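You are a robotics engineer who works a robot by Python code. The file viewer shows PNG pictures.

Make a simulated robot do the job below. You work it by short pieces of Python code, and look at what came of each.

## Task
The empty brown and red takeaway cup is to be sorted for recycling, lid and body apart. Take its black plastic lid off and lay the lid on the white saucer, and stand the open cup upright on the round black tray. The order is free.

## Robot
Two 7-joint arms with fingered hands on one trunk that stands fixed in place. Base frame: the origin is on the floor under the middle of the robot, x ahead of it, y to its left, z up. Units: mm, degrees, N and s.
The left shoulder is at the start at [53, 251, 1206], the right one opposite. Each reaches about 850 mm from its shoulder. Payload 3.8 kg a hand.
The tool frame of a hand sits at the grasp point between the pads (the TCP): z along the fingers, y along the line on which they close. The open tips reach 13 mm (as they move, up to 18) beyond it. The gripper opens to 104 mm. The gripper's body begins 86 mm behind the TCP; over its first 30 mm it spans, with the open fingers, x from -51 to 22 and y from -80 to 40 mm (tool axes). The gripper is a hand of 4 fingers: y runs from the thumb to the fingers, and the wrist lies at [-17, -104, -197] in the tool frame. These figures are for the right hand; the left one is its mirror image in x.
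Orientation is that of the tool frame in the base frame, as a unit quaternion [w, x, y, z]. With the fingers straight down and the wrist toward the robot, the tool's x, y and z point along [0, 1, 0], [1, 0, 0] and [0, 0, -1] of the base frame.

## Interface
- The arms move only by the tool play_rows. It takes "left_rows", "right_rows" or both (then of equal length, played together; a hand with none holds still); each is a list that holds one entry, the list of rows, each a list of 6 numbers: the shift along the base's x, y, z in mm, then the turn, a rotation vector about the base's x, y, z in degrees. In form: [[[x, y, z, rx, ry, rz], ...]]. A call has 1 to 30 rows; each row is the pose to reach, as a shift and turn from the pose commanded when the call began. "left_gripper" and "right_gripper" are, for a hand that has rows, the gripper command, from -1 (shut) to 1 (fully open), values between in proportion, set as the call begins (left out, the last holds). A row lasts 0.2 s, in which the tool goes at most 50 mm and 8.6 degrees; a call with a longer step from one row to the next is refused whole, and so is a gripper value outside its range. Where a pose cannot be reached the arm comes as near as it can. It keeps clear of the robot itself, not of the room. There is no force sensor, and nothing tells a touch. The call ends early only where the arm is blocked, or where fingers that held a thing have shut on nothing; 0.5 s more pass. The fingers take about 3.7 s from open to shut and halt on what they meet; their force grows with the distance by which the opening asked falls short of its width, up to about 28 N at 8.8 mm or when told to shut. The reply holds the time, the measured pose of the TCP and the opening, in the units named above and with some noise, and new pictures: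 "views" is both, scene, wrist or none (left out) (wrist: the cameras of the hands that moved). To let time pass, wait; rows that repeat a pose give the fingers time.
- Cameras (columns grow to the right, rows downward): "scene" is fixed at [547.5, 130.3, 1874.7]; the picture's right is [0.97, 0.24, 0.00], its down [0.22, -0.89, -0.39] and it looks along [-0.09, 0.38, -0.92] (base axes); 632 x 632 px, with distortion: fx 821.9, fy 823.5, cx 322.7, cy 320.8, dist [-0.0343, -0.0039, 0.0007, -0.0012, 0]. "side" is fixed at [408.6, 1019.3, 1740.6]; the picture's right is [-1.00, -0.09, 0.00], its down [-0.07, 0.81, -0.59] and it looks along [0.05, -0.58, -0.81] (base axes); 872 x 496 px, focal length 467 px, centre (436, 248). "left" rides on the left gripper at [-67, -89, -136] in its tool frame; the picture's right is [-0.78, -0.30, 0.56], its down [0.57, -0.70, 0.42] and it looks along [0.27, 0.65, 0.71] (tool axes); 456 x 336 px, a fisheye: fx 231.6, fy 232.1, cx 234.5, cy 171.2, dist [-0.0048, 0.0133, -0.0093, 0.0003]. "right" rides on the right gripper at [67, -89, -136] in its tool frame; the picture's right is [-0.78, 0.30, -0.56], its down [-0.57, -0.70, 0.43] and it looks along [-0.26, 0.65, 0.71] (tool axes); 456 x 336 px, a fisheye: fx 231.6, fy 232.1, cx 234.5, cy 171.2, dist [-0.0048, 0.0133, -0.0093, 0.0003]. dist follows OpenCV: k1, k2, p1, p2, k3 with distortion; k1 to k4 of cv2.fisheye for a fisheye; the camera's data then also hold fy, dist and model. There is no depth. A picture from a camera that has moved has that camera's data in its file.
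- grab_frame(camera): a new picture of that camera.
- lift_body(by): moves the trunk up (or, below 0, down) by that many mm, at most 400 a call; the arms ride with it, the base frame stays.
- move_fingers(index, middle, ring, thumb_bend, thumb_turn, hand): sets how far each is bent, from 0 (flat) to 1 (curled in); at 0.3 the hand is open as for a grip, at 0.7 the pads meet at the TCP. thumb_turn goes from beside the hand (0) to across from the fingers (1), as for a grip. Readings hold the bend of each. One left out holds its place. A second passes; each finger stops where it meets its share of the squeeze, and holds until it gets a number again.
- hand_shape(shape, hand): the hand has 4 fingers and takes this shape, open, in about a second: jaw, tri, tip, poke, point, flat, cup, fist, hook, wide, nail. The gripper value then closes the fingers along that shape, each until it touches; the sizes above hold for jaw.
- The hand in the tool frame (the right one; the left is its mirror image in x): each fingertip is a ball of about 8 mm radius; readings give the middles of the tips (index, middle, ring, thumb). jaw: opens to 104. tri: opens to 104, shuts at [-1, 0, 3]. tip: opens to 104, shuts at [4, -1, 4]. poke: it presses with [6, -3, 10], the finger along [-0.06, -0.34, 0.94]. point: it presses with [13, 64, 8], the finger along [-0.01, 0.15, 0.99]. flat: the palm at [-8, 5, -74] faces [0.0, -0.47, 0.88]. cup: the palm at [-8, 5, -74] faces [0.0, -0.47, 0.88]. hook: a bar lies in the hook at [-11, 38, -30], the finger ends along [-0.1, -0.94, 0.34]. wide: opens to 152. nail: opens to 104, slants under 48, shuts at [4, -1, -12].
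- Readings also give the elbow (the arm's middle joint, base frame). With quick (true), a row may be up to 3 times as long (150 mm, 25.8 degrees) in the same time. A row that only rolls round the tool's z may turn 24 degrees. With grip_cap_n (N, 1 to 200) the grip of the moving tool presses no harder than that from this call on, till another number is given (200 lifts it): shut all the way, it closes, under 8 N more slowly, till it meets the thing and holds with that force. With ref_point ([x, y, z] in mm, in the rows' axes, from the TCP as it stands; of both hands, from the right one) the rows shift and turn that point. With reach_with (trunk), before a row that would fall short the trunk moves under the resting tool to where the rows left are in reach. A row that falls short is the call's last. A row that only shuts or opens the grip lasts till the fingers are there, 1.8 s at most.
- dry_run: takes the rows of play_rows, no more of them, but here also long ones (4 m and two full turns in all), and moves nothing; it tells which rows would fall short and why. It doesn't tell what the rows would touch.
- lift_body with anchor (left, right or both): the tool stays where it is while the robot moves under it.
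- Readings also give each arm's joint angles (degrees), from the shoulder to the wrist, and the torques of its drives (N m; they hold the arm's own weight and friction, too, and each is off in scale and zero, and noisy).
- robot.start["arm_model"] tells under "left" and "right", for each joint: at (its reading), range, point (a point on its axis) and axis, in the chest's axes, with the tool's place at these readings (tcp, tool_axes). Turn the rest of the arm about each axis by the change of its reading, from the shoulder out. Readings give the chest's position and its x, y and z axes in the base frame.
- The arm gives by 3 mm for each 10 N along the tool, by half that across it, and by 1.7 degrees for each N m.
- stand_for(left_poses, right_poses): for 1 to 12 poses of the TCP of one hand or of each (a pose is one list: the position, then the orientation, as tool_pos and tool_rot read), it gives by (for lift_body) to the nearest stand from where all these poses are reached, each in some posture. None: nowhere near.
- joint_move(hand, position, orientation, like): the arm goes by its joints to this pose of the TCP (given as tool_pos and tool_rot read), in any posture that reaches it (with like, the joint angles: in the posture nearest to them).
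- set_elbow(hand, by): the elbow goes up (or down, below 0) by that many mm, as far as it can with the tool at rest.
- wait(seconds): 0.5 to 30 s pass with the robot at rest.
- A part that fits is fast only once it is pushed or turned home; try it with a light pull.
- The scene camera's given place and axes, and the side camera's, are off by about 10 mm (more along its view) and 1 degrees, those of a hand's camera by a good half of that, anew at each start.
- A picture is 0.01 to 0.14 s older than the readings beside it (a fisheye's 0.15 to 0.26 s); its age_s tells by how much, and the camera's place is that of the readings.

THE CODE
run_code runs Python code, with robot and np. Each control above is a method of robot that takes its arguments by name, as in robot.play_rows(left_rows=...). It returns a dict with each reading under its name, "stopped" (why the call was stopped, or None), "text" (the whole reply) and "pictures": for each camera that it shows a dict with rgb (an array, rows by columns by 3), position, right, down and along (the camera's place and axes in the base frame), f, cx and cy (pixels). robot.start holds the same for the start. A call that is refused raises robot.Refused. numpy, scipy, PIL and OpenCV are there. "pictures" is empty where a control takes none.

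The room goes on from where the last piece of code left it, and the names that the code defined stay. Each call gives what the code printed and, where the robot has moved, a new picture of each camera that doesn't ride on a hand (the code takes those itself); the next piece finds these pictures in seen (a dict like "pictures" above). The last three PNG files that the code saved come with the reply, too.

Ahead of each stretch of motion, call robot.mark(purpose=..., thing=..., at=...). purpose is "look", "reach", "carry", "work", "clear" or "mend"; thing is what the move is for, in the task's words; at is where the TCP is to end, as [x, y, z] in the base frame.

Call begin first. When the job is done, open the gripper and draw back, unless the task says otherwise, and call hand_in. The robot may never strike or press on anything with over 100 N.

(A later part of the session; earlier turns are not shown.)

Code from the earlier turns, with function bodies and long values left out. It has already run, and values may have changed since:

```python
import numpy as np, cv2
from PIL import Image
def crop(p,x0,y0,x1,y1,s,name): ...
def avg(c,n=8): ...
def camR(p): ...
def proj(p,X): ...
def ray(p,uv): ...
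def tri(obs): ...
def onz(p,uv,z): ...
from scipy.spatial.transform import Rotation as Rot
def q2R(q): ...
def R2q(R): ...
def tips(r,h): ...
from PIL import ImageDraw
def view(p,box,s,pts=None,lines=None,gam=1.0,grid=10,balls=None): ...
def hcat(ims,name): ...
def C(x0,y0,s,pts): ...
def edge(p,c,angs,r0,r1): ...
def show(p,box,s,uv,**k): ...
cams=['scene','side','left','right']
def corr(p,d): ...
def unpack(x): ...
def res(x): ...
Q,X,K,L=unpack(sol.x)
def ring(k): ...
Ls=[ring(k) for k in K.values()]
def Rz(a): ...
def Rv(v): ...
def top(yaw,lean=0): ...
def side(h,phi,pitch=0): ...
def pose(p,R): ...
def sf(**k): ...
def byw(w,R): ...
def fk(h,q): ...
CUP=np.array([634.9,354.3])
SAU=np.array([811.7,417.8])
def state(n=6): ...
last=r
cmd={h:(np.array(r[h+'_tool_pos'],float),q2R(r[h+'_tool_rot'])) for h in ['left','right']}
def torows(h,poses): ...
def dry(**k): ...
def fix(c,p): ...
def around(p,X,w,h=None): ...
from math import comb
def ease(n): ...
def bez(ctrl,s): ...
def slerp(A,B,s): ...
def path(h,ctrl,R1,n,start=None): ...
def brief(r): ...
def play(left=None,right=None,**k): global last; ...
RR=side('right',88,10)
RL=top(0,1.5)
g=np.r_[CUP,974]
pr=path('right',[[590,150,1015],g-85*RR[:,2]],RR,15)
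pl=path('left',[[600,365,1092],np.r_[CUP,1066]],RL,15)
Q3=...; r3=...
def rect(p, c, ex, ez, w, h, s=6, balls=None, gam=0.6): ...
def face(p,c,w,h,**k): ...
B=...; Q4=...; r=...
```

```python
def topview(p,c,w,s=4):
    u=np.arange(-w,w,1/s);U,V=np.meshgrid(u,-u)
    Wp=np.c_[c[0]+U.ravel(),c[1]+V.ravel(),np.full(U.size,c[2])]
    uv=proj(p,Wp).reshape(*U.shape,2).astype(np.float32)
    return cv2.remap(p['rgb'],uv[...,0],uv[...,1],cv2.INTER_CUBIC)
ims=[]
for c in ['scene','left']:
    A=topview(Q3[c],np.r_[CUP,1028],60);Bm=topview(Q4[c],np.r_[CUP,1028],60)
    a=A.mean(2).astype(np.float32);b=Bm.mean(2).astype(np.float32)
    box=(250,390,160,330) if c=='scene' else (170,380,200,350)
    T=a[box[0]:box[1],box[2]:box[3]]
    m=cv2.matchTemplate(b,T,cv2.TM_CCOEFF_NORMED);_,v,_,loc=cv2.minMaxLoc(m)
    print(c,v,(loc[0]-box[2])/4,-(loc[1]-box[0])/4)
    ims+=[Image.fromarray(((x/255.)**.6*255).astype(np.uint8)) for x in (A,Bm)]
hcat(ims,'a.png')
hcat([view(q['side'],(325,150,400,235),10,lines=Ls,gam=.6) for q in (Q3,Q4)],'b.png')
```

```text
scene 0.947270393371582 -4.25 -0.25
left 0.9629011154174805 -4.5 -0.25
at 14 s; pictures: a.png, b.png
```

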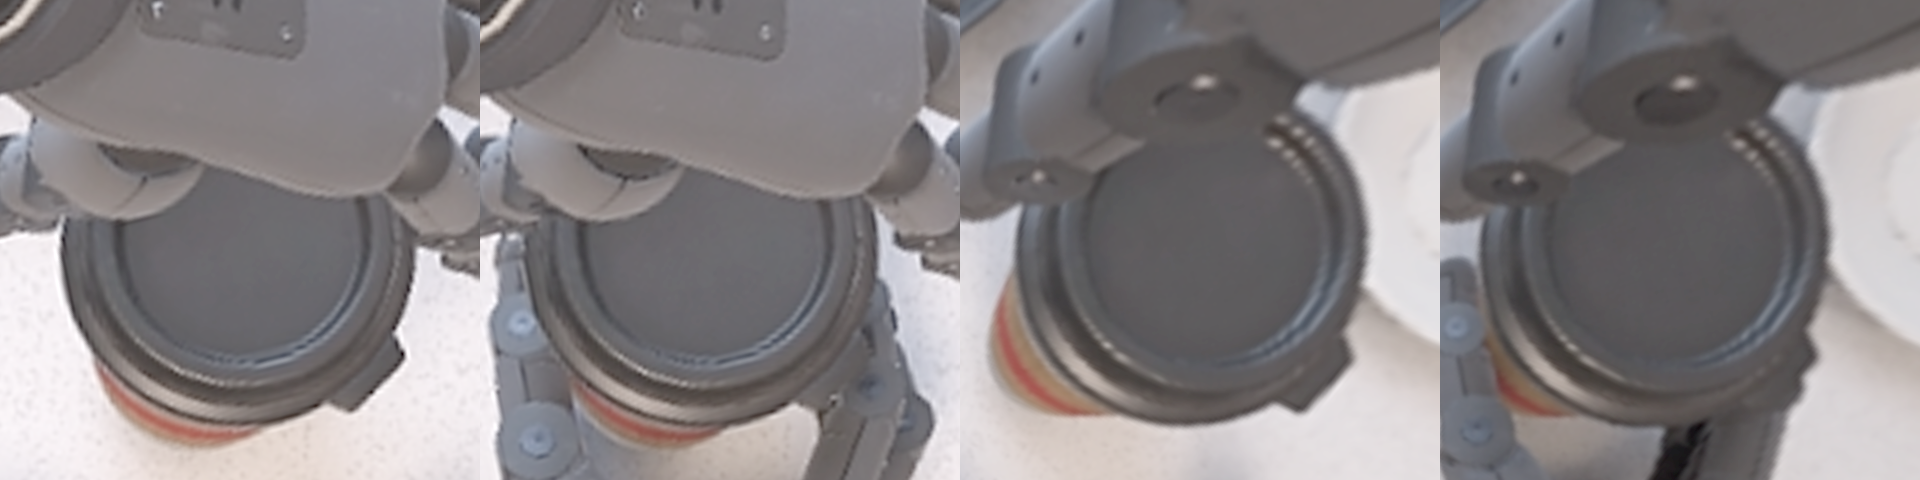

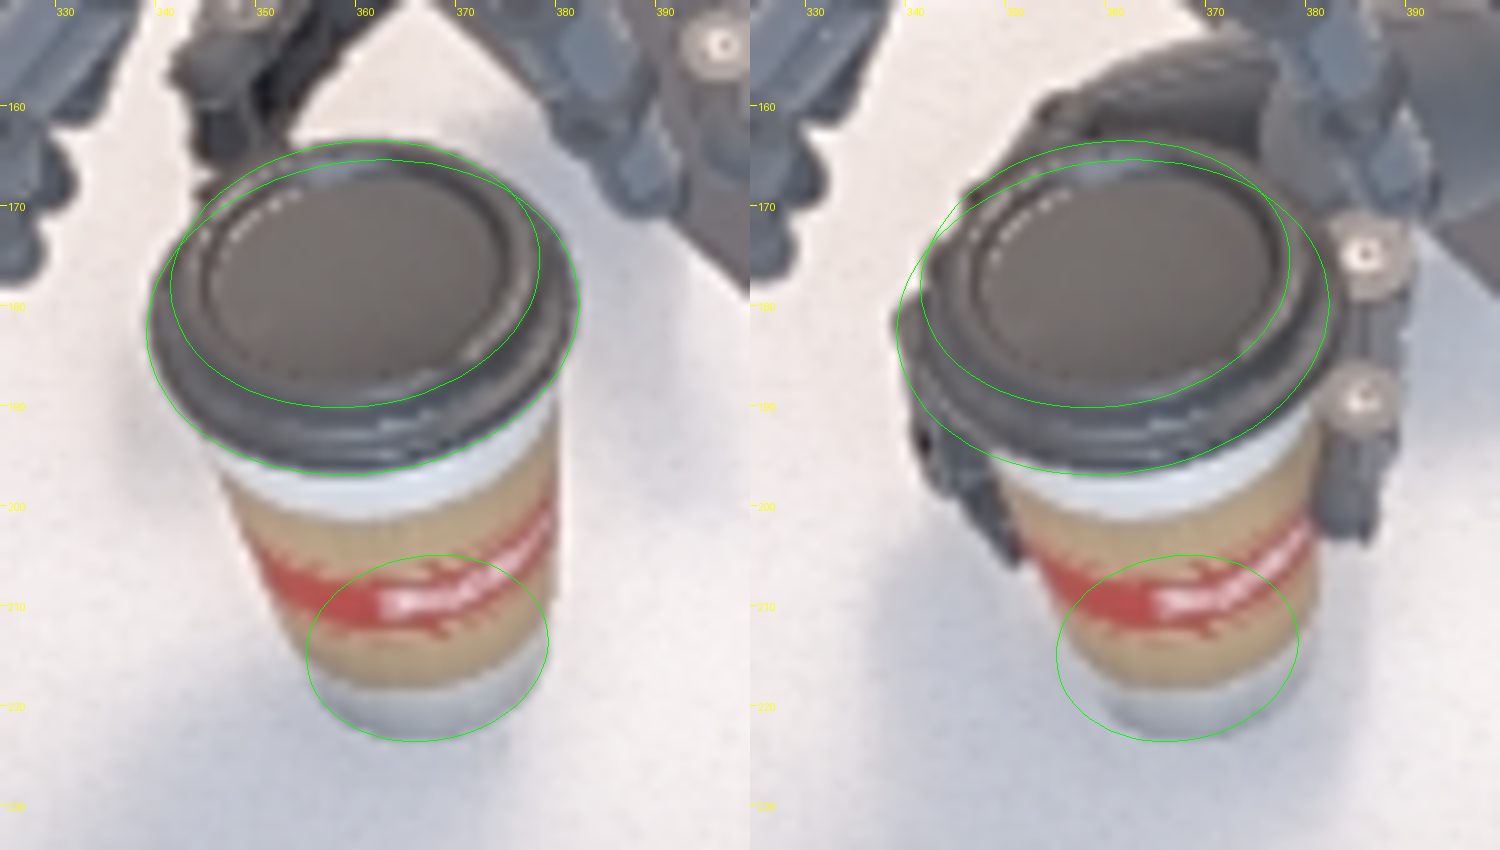

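```python
LID=np.array([630.6,354.1]);RL=top(0,0.7)
cmd['left']=(np.array([633.1,354.3,1066.1]),cmd['left'][1])
robot.mark(purpose='reach',thing='black plastic lid',at=[630.5,354.1,1022.3])
r=robot.hand_shape(shape='tri',hand='left');print(r['left_fingertips'],r['left_grip_width'])
r=play(left=path('left',[[630.5,354.1,1050],[630.5,354.1,1022.3]],RL,4))
Q5={c:fix(c,avg(c,4)) for c in cams}
B=np.vstack([tips(r,'left'),tips(r,'right')])
hcat([view(Q5[c],around(Q5[c],np.r_[CUP,1010],110),4,gam=.6) for c in ['left','right']],'a.png')
face(Q5['right'],np.r_[LID,1020],90,60,s=7,balls=B).save('b.png')
```

```text
[[-11.9, 58.5, 2.6], [11.0, 60.1, 3.8], [29.4, -7.6, -48.1], [-0.3, -60.2, 0.5]] 103.9
t 15.9 stopped None
left [631.3, 353.8, 1021.7] cmd [ 630.5  354.1 1022.3] rot err [ 0.1 -0.5  0. ] w 103.8 [0.3, 0.3, 0.95, 0.3, 0.98]
  tips [[-11.9, 58.5, 2.6], [11.0, 60.1, 3.8], [29.6, -7.1, -53.6], [-0.3, -60.2, 0.5]] 
  base [[689.8, 341.9, 1020.3], [691.5, 364.8, 1019.2], [623.1, 383.3, 1075.2], [571.1, 353.5, 1019.9]] 
  q [7.7, 134.0, 39.9, 87.5, 116.5, -70.7, 25.9] tq [10.34, 6.69, 5.13, -3.54, -0.57, 0.59, 0.24] elbow [251.9, 472.3, 1123.7]
right [638.3, 356.4, 971.7] cmd [634.9 355.3 973.8] rot err [ 0.  -0.3 -0. ] w 65.3 [0.51, 0.52, 0.54, 0.37, 0.99]
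  tips [[10.2, 31.9, 3.8], [-10.2, 30.6, 3.7], [-32.3, 29.1, 0.2], [-0.2, -45.3, 4.1]] 
  base [[670.3, 360.8, 981.3], [669.0, 357.2, 961.2], [667.4, 350.0, 940.0], [593.2, 362.0, 970.6]] 
  q [127.1, -16.6, -88.7, 66.5, -149.2, 34.7, -22.6] tq [14.32, 1.87, 2.97, -0.89, -0.63, -0.28, -0.05] elbow [457.2, -131.1, 972.5]
[154.7, 1.8, 906.2]
at 16 s; pictures: scene, side, a.png, b.png
```

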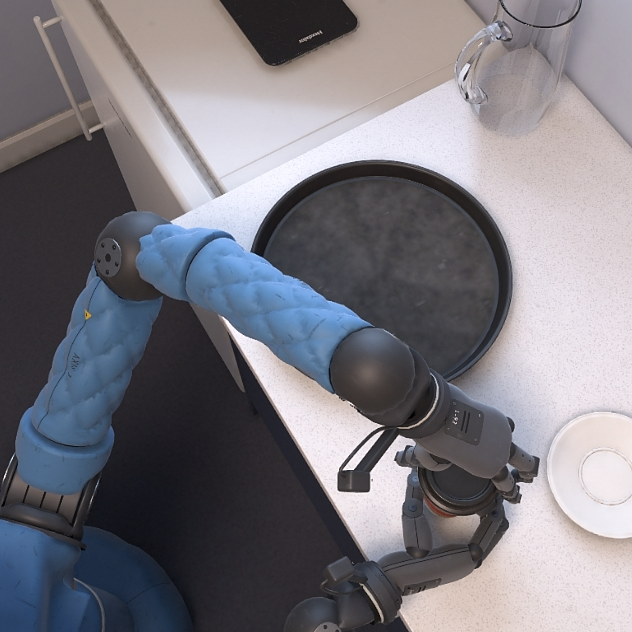

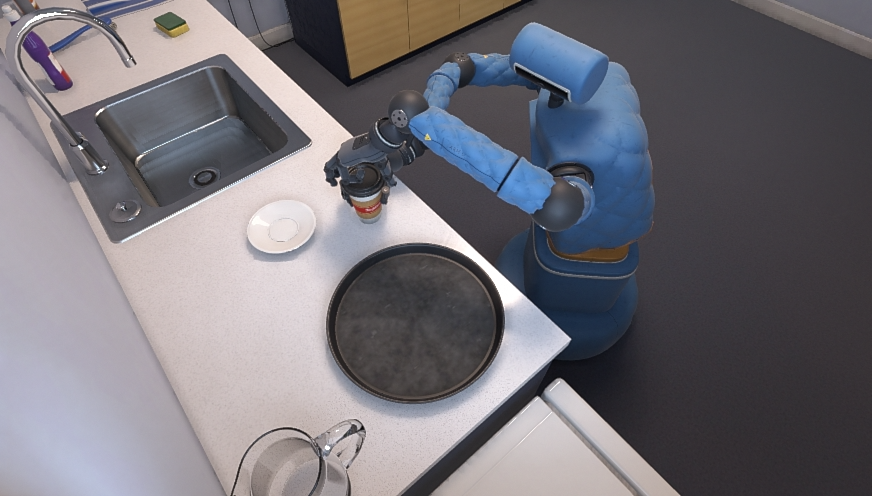

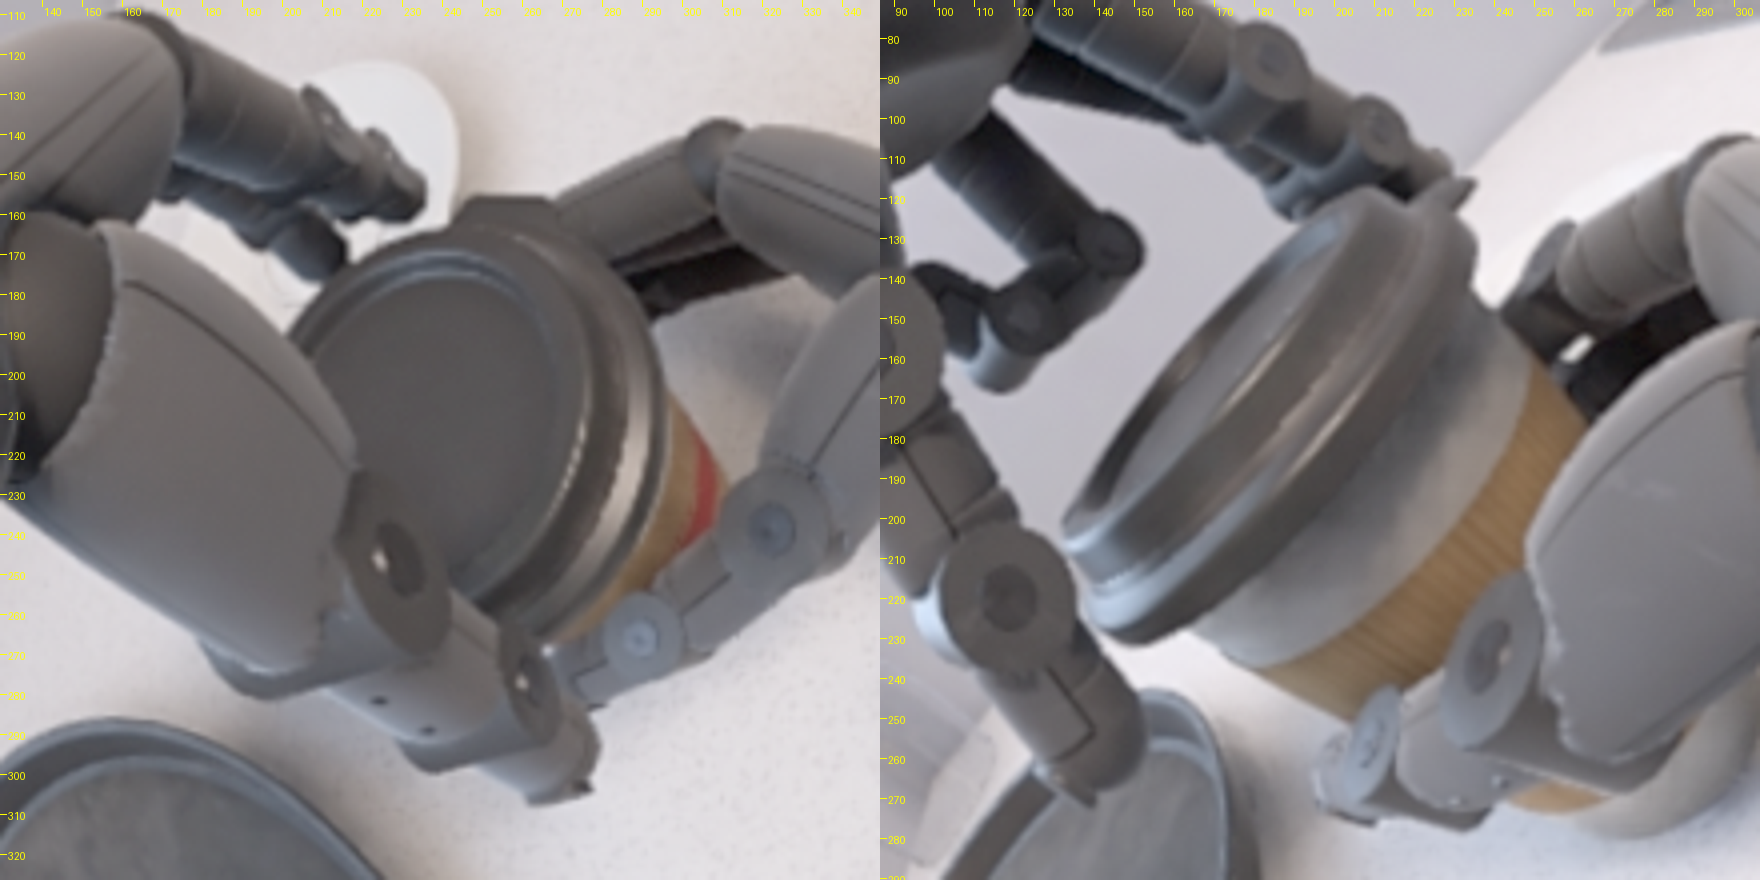

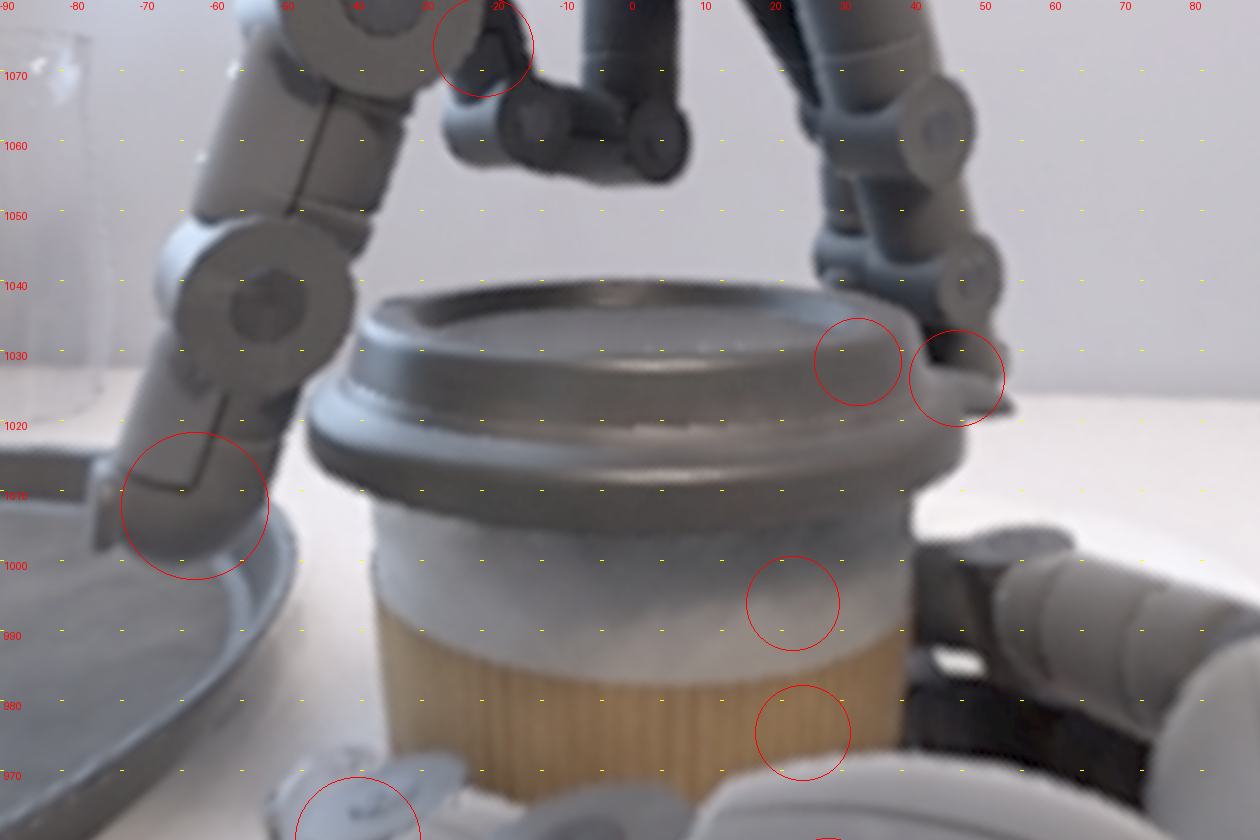

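```python
r=play(left=[(cmd['left'][0]+[0,0,-0.8],RL)]*4,left_gripper=-1,grip_cap_n=15)
def look(r,c=None,n=4):
    global Qn
    c=np.r_[LID,1020] if c is None else np.array(c,float)
    Qn={k:fix(k,avg(k,n)) for k in cams}
    B=np.vstack([tips(r,'left'),tips(r,'right')])
    hcat([view(Qn[k],around(Qn[k],c,110),4,gam=.6) for k in ['left','right']],'a.png')
    face(Qn['right'],c,90,80,s=6,balls=B).save('b.png')
    return Qn
Q6=look(r)
```

```text
t 17.7 stopped None
left [632.5, 353.2, 1022.7] cmd [ 630.5  354.1 1021.5] rot err [ 0.  -0.3 -0.2] w 86.8 [0.36, 0.37, 1.0, 0.37, 0.99]
  tips [[-12.2, 51.5, 4.0], [11.8, 50.6, 5.1], [30.2, -6.8, -61.7], [1.2, -52.0, 3.4]] 
  base [[684.0, 340.9, 1019.6], [683.2, 364.9, 1018.5], [624.7, 383.4, 1084.3], [580.6, 354.5, 1018.4]] 
  q [7.6, 134.0, 39.8, 87.6, 116.5, -70.6, 25.9] tq [10.37, 6.92, 5.67, -3.77, -0.59, 0.94, 0.19] elbow [251.9, 472.3, 1123.7]
right [638.5, 356.4, 971.7] cmd [634.9 355.3 973.8] rot err [ 0.  -0.3 -0. ] w 65.3 [0.51, 0.52, 0.54, 0.37, 0.99]
  tips [[10.2, 31.9, 3.8], [-10.2, 30.6, 3.7], [-32.3, 29.1, 0.2], [-0.2, -45.3, 4.1]] 
  base [[670.5, 360.8, 981.3], [669.2, 357.2, 961.2], [667.6, 350.0, 940.0], [593.4, 362.0, 970.6]] 
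  q [127.1, -16.6, -88.7, 66.4, -149.1, 34.7, -22.7] tq [14.93, 1.33, 2.84, -0.27, -0.63, -0.44, -0.09] elbow [458.8, -132.2, 971.5]
[154.6, 1.8, 906.2]
at 18 s; pictures: scene, side, a.png, b.png
```

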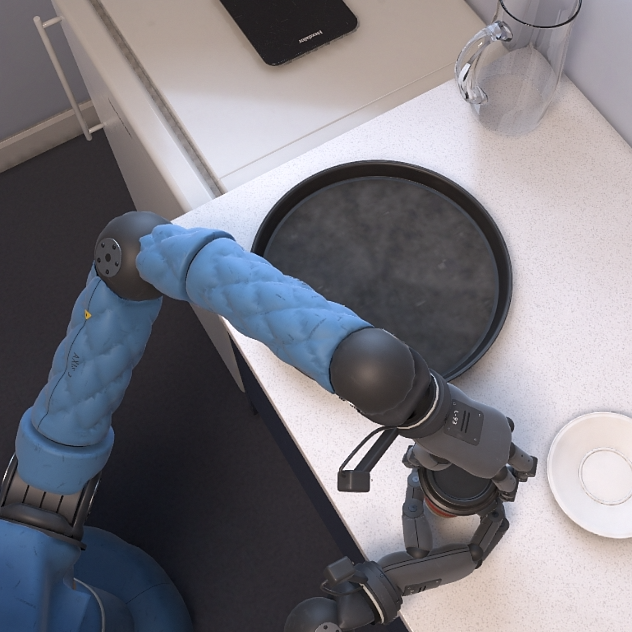

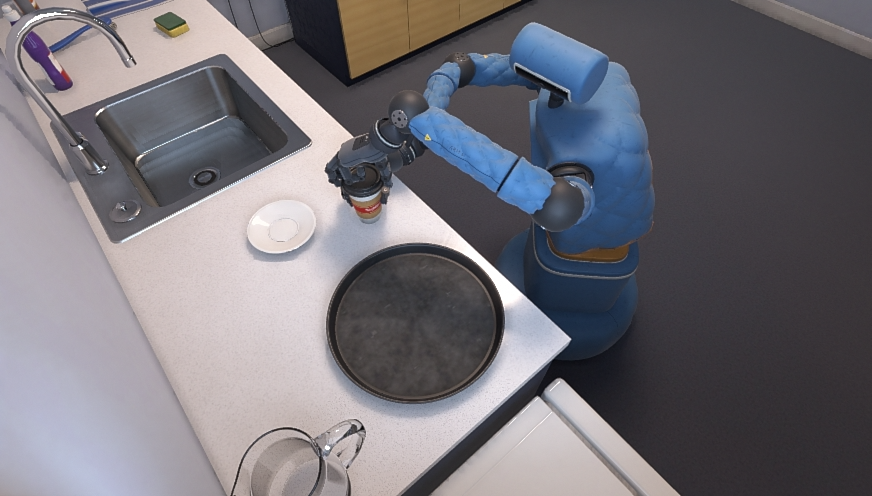

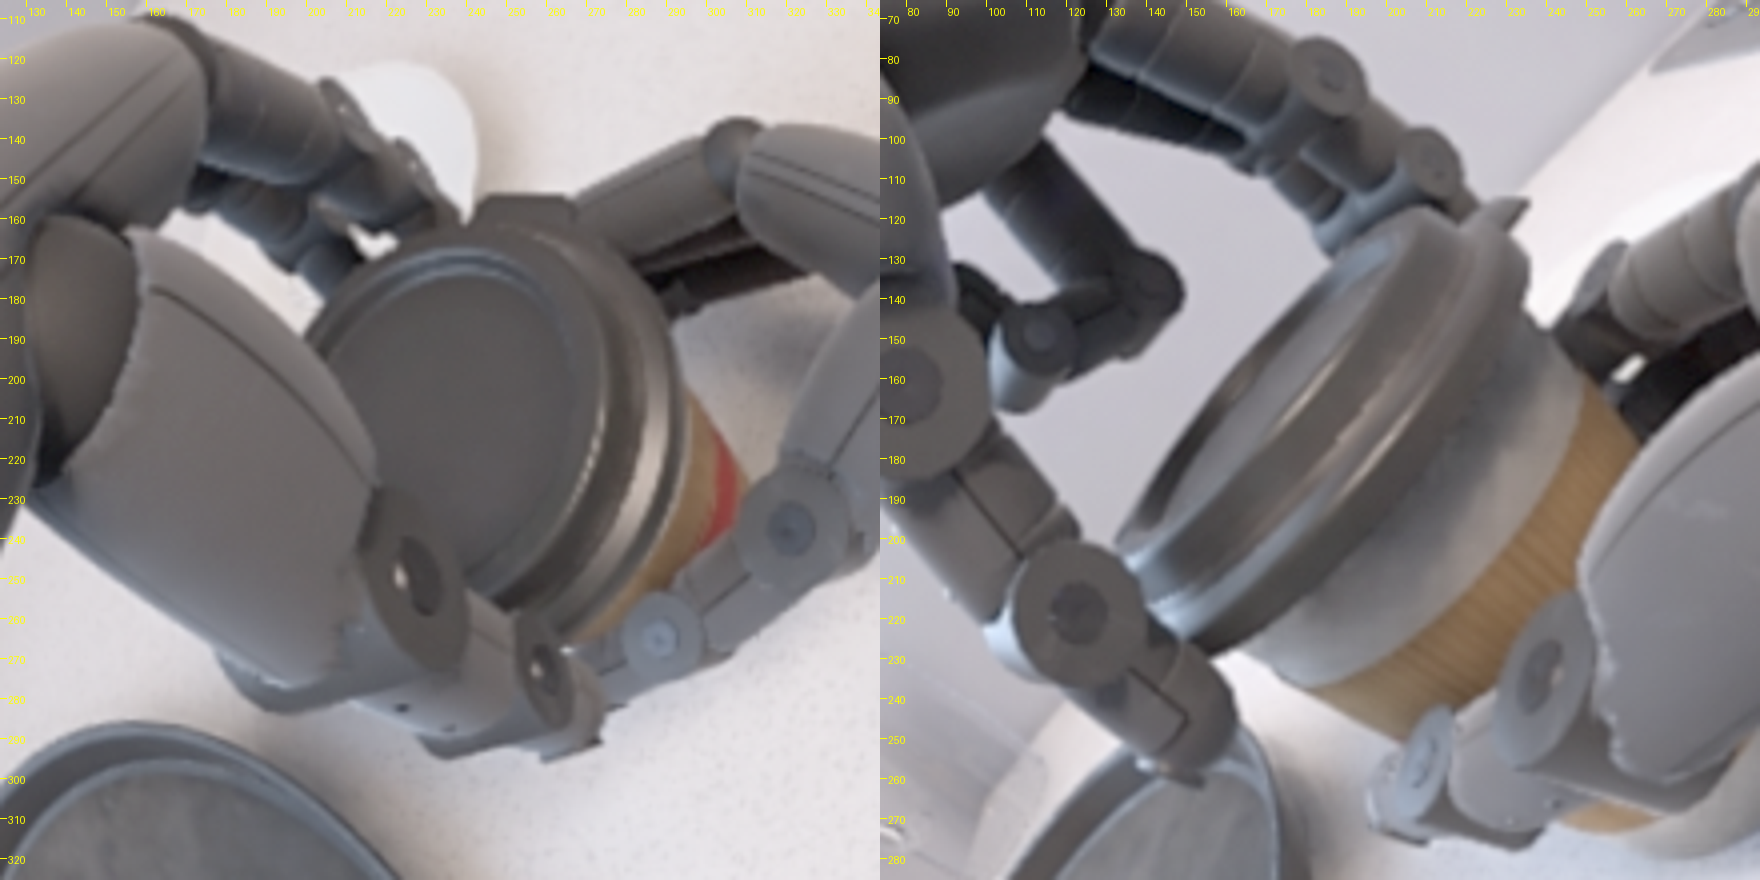

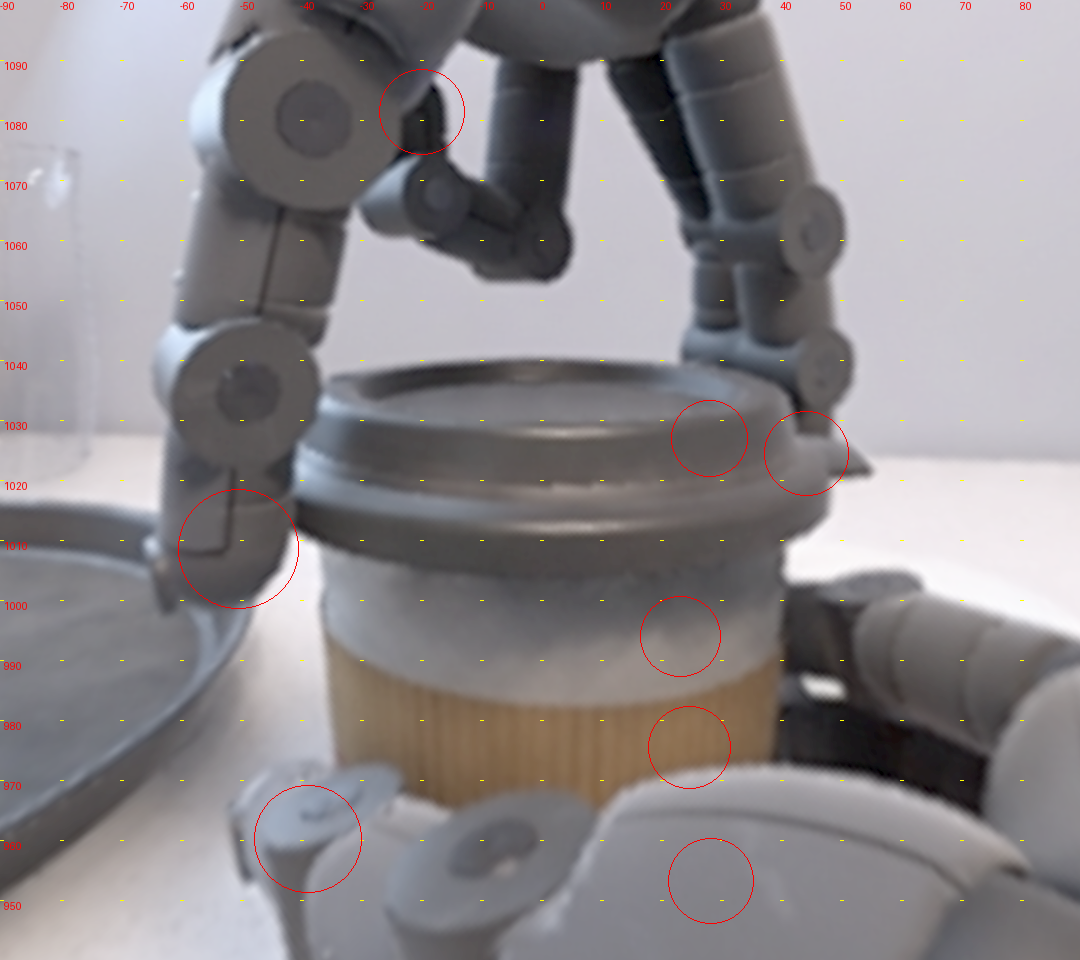

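```python
p0,R0=cmd['left'];piv=p0+[-44,0,-3]
ax=np.array([-np.sin(np.radians(15)),-np.cos(np.radians(15)),0])
ps=[]
for th,dz in zip([1.5,3,5,7,8.5,9],[1,2.5,4.5,7,10,14]):
    Rr=Rv(ax*th);ps.append((piv+Rr@(p0-piv)+[0,0,dz],Rr@R0))
robot.mark(purpose='work',thing='black plastic lid',at=[float(v) for v in ps[-1][0]])
r=play(left=ps)
Q7=look(r)
```

```text
t 19.4 stopped None
left [631.5, 353.3, 1043.6] cmd [ 629.5  354.4 1042.1] rot err [ 0.1  0.1 -0.1] w 86.8 [0.36, 0.37, 1.0, 0.37, 0.98]
  tips [[-12.2, 51.5, 4.0], [11.8, 50.6, 5.1], [29.9, -4.6, -64.8], [0.3, -52.1, 2.6]] 
  base [[682.9, 341.0, 1048.5], [682.3, 365.0, 1046.3], [616.6, 385.6, 1105.6], [580.5, 353.4, 1032.6]] 
  q [11.8, 130.2, 39.8, 92.0, 112.5, -65.3, 29.5] tq [9.09, 8.2, 5.34, -3.85, -0.46, 0.78, 0.19] elbow [234.5, 484.1, 1113.3]
right [638.3, 356.5, 971.7] cmd [634.9 355.3 973.8] rot err [ 0.  -0.3 -0. ] w 61.0 [0.52, 0.53, 0.54, 0.42, 0.99]
  tips [[9.9, 30.6, 3.7], [-11.0, 30.5, 4.1], [-32.5, 27.4, 0.5], [-0.6, -46.0, 2.9]] 
  base [[669.0, 360.8, 981.0], [668.9, 357.5, 960.3], [665.7, 350.4, 939.7], [592.4, 360.9, 970.4]] 
  q [127.1, -16.6, -88.7, 66.4, -149.2, 34.7, -22.7] tq [14.87, 1.18, 3.07, -0.91, -0.52, -0.33, -0.04] elbow [458.8, -132.2, 971.5]
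[154.6, 1.8, 906.2]
at 19 s; pictures: scene, side, a.png, b.png
```

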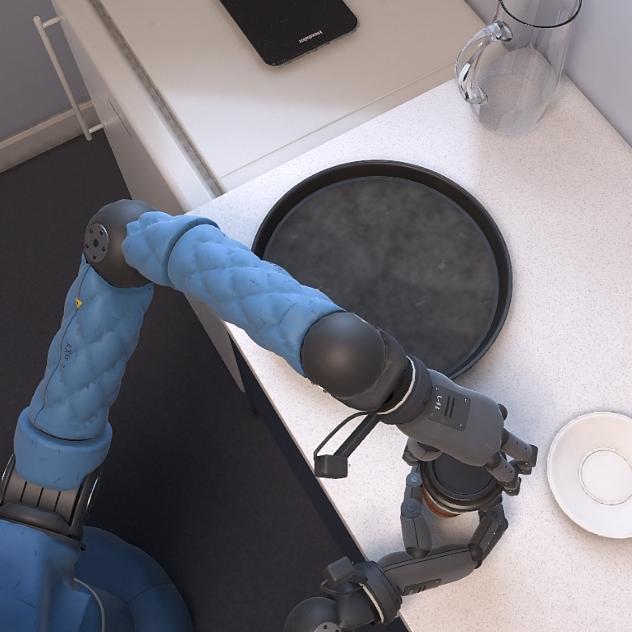

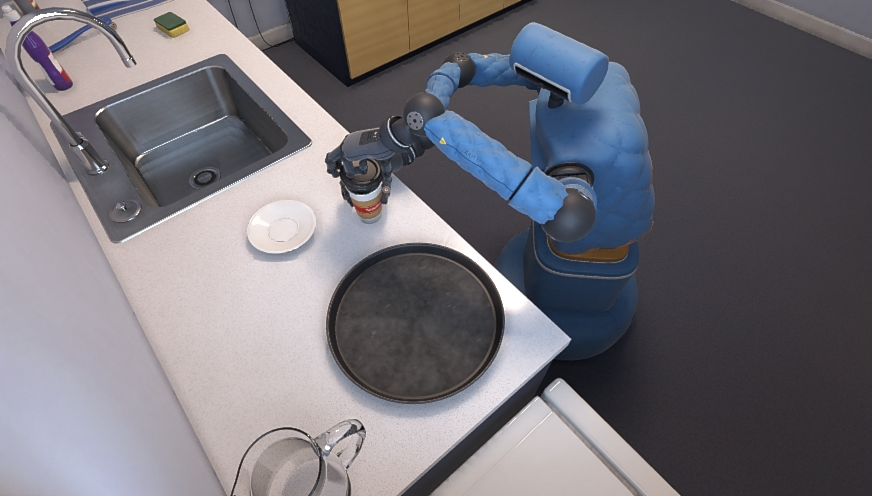

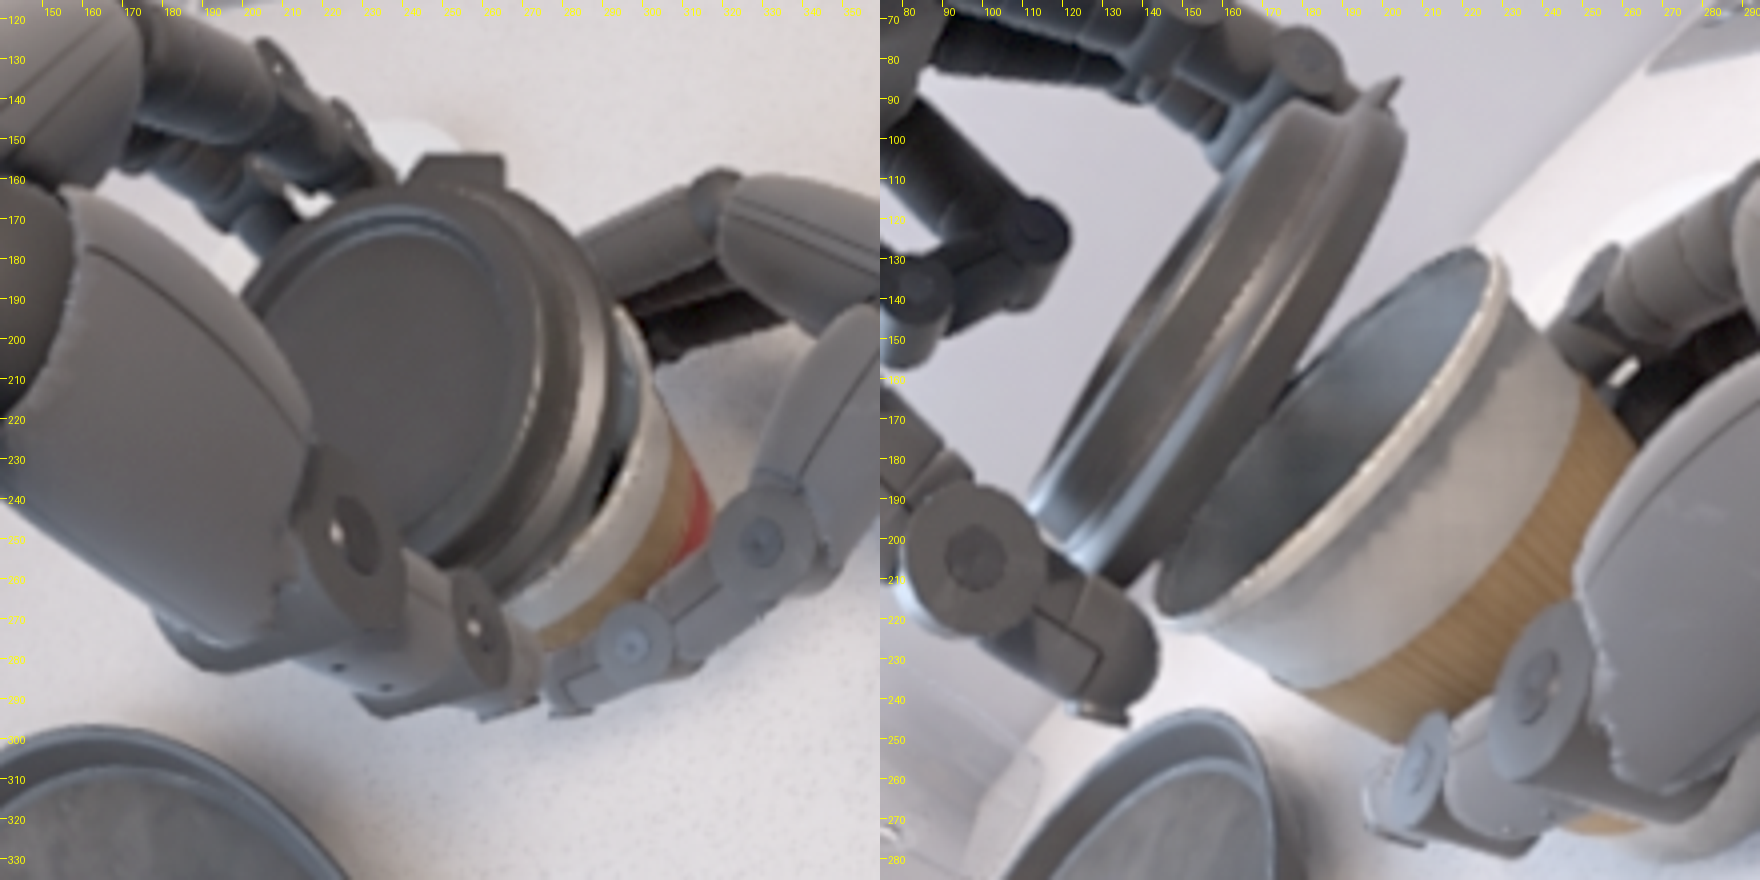

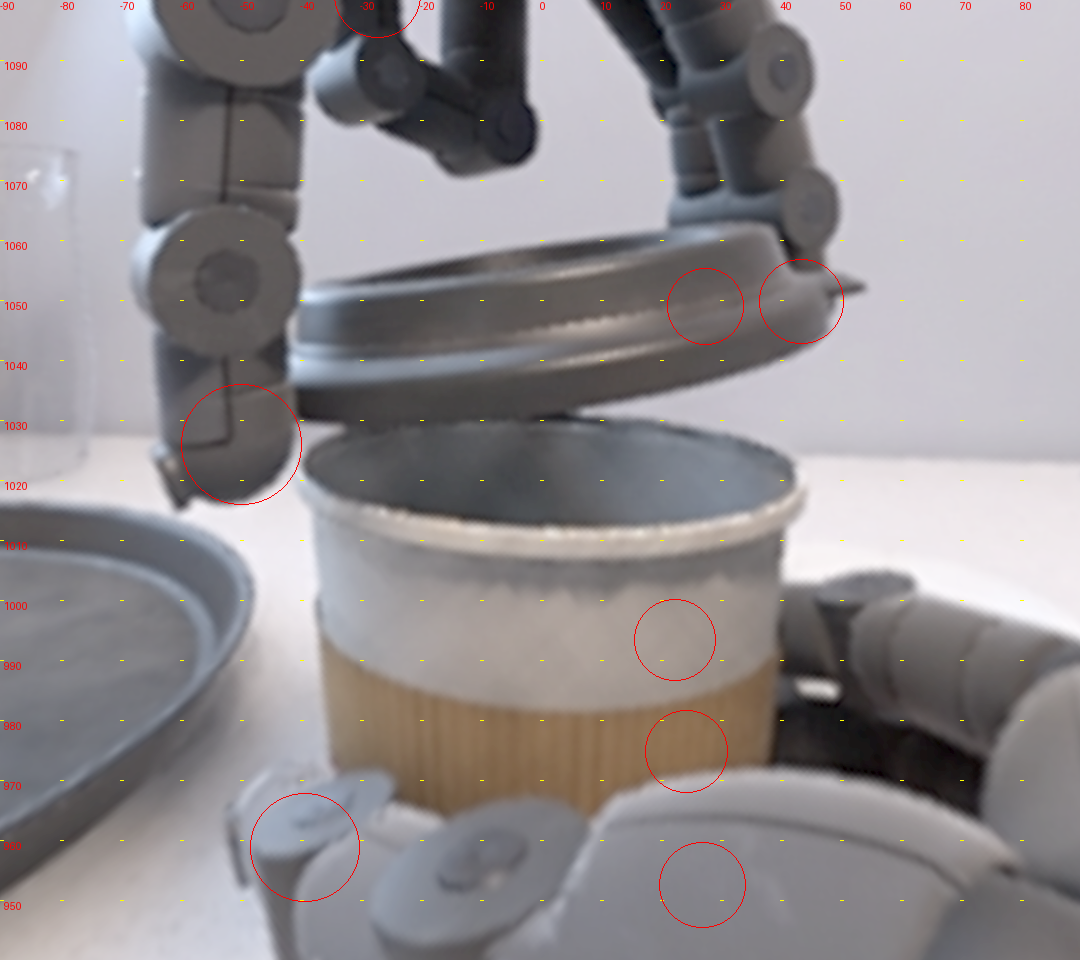

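```python
from scipy.interpolate import CubicSpline
from scipy.spatial.transform import RotationSpline
def spline(h,wps,n):
    Pp=np.array([cmd[h][0]]+[w[0] for w in wps],float);Rs=Rot.from_matrix([cmd[h][1]]+[w[1] for w in wps])
    d=np.r_[0,np.cumsum(np.linalg.norm(np.diff(Pp,axis=0),axis=1))];d/=d[-1]
    cs=CubicSpline(d,Pp,bc_type='natural');rs=RotationSpline(d,Rs)
    return [(cs(s),rs(min(s,1)).as_matrix()) for s in ease(n)]
RS=top(14,1.2)
pl=spline('left',[([650,358,1068],top(1,11)),([715,380,1068],top(6,11)),([785,407,1018],top(12,7)),(np.r_[SAU,956],RS)],14)
tp=np.array(r['left_fingertips'])
for p,R in pl:
    t=R@tp[3]+p;print(p,'thumb r,z',round(np.linalg.norm(t[:2]-LID),1),round(t[2],1))
pR=cmd['right'][0]
pr=[cmd['right']]*6+path('right',[pR-70*RR[:,2],pR-125*RR[:,2]+[-8,0,5]],RR,8)
d=dry(left=pl,right=pr);print(d)
if 'every row' in d:
    robot.mark(purpose='carry',thing='black plastic lid',at=[811.7,417.8,937])
    r=play(left=pl,right=pr,right_gripper=1)
    Q8=look(r,np.r_[SAU,935],8);r8=r
    Ls2=[ring(K['saucer']),ring(K['well'])]
    hcat([view(Q8['left'],around(Q8['left'],np.r_[SAU,925],110),4,lines=Ls2),view(Q8['right'],around(Q8['right'],np.r_[SAU,935],55),8,lines=Ls2)],'c.png')
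```

```text
[ 634.1  355.  1049.5] thumb r,z 47.4 1038.0
[ 641.9  356.2 1060.2] thumb r,z 39.5 1048.1
[ 653.9  359.  1070.5] thumb r,z 27.6 1057.8
[ 671.6  364.4 1075.5] thumb r,z 12.8 1062.5
[ 694.   372.2 1073.9] thumb r,z 19.6 1061.0
[ 718.3  381.2 1066.8] thumb r,z 43.3 1054.4
[ 741.3  390.  1056.5] thumb r,z 66.9 1044.7
[ 761.4  397.7 1043.2] thumb r,z 87.8 1032.4
[ 777.8  404.1 1027.5] thumb r,z 104.9 1017.8
[ 790.  409. 1010.] thumb r,z 117.6 1001.7
[798.6 412.5 992.3] thumb r,z 126.6 985.6
[804.8 415.  976.5] thumb r,z 133.0 971.1
[809.1 416.7 964. ] thumb r,z 137.5 959.6
[811.7 417.8 956. ] thumb r,z 140.3 952.3
left hand would fall short: row 13, 14 (row 13: joint 2 at its end (1 is at the shoulder); short by 11.0 mm and 1.0 degrees; another posture of the arm reaches the last pose; with reach_with the robot looks for a place from which the rows are in reach)
left fingertips at the last pose, as now bent (base frame): [[866.0, 418.0, 953.0], [859.0, 440.0, 954.0], [799.0, 444.0, 1020.0], [762.0, 404.0, 952.0]]
right fingertips at the last pose, as now bent (base frame): [[655.0, 238.0, 1008.0], [654.0, 235.0, 987.0], [652.0, 228.0, 967.0], [578.0, 238.0, 998.0]]
at 19 s; pictures: scene, side
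```

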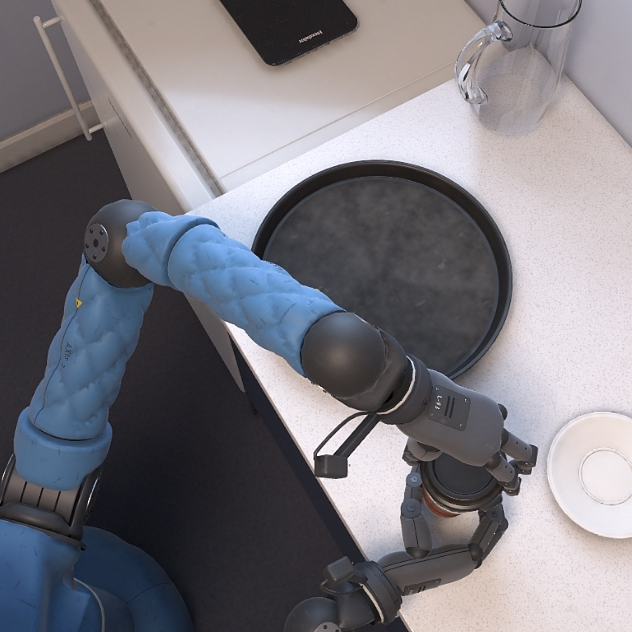

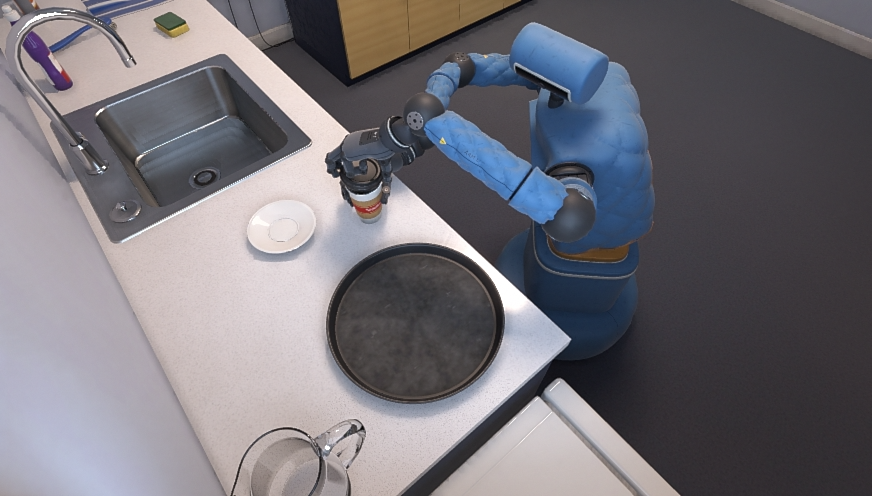

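```python
def carry(yaw,lean,zh=952,lh=3):
    return spline('left',[([650,358,1068],top(yaw*.1,11)),([715,381,1066],top(yaw*.45,12)),([785,409,1012],top(yaw*.85,9)),(np.r_[SAU,zh],top(yaw,lean+lh))],14)
for yaw in [-20,-10,0,10,20]:
    for lean in [1,3]:
        pl=carry(yaw,lean)
        print(yaw,lean,dry(left=pl+[(np.r_[SAU,943],top(yaw,lean+1)),(np.r_[SAU,937],top(yaw,lean))]).split('\n')[0][:150])
```

```text
-20 1 left hand would fall short: row 12, 13, 14, 15, 16 (row 12: joint 2 at its end (1 is at the shoulder); short by 17.0 mm and 2.0 degrees; no clear post
-20 3 left hand would fall short: row 13, 14, 15, 16 (row 13: joint 2 at its end (1 is at the shoulder); short by 13.0 mm and 1.0 degrees; no clear posture 
-10 1 left hand would fall short: row 15, 16 (row 15: joint 2 at its end (1 is at the shoulder); short by 9.0 mm and 2.0 degrees; another posture of the arm
-10 3 every row is in reach
0 1 every row is in reach
0 3 every row is in reach
10 1 every row is in reach
10 3 every row is in reach
20 1 every row is in reach
20 3 every row is in reach
at 19 s; pictures: scene, side
```

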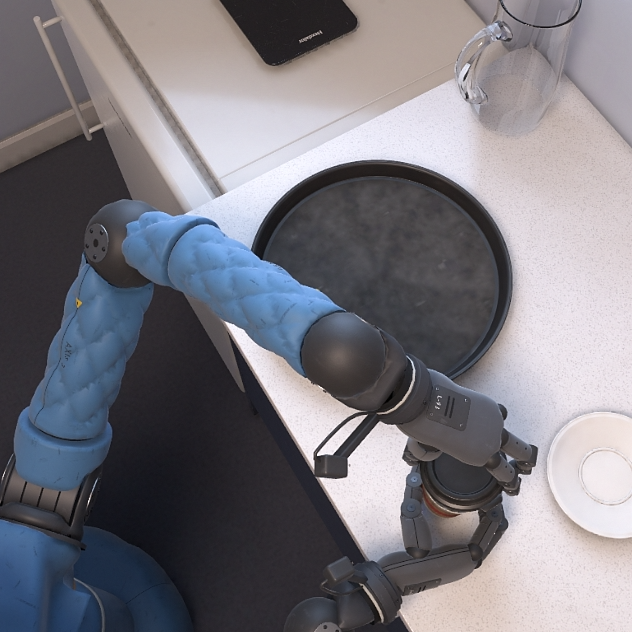

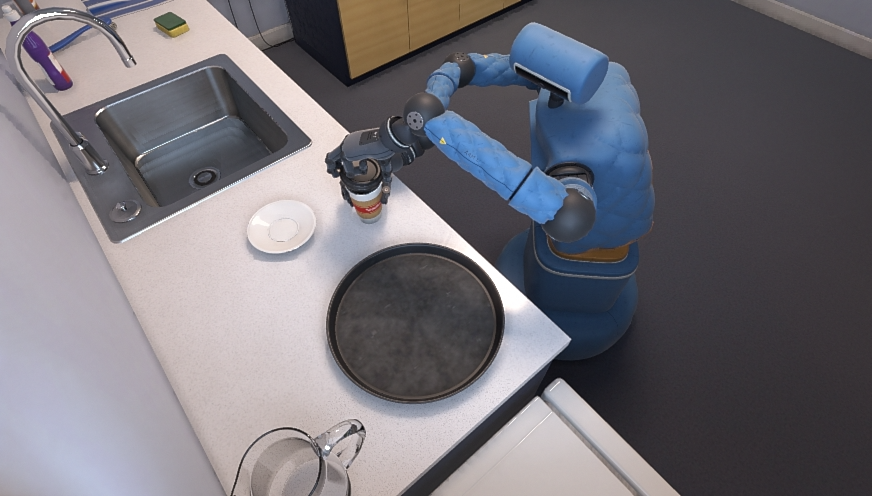

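```python
pl=carry(15,1.5,952,3.5)
d=dry(left=pl,right=pr);print(d)
if 'every row' in d:
    robot.mark(purpose='carry',thing='black plastic lid',at=[811.7,417.8,937])
    r=play(left=pl,right=pr,right_gripper=1)
    Q8=look(r,np.r_[SAU,935],8);r8=r
    Ls2=[ring(K['saucer']),ring(K['well'])]
    hcat([view(Q8['left'],around(Q8['left'],np.r_[SAU,925],110),4,lines=Ls2),view(Q8['right'],around(Q8['right'],np.r_[SAU,935],55),8,lines=Ls2)],'c.png')
```

```text
every row is in reach
left fingertips at the last pose, as now bent (base frame): [[866.0, 419.0, 953.0], [859.0, 441.0, 953.0], [794.0, 443.0, 1016.0], [763.0, 403.0, 945.0]]
right fingertips at the last pose, as now bent (base frame): [[655.0, 238.0, 1008.0], [654.0, 235.0, 987.0], [652.0, 228.0, 967.0], [578.0, 238.0, 998.0]]
t 22.7 stopped None
left [812.7, 417.5, 952.1] cmd [811.7 417.8 952. ] rot err [-0.  -0.1  0.1] w 86.8 [0.36, 0.37, 1.0, 0.37, 0.98]
  tips [[-12.2, 51.5, 4.0], [11.8, 50.6, 5.1], [29.6, -4.2, -65.2], [0.3, -52.1, 2.6]] 
  base [[865.7, 419.2, 952.7], [858.7, 442.2, 951.5], [795.4, 443.5, 1016.7], [762.7, 404.3, 944.9]] 
  q [-28.7, 145.4, 56.9, 48.1, 101.8, -64.6, 24.9] tq [17.12, 3.76, 4.35, -2.05, -0.53, 0.83, 0.21] elbow [393.8, 413.2, 1060.4]
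right [623.2, 234.3, 998.0] cmd [ 622.6  232.3 1000.5] rot err [ 0.  -0.3 -0. ] w 100.5 [0.31, 0.31, 0.3, 0.28, 0.98]
  tips [[11.6, 58.9, 3.3], [-10.6, 58.4, 2.8], [-34.6, 58.0, -0.2], [0.1, -61.2, 1.4]] 
  base [[682.2, 237.5, 1009.2], [681.7, 233.1, 987.4], [681.1, 226.0, 964.3], [562.1, 237.9, 997.5]] 
  q [129.5, 6.2, -86.7, 95.3, -147.8, 41.1, -20.7] tq [14.53, 0.32, 4.41, -1.35, -0.88, -0.44, -0.15] elbow [475.6, -256.0, 993.8]
[155.0, 1.4, 906.5]
at 23 s; pictures: scene, side, a.png, b.png, c.png
```

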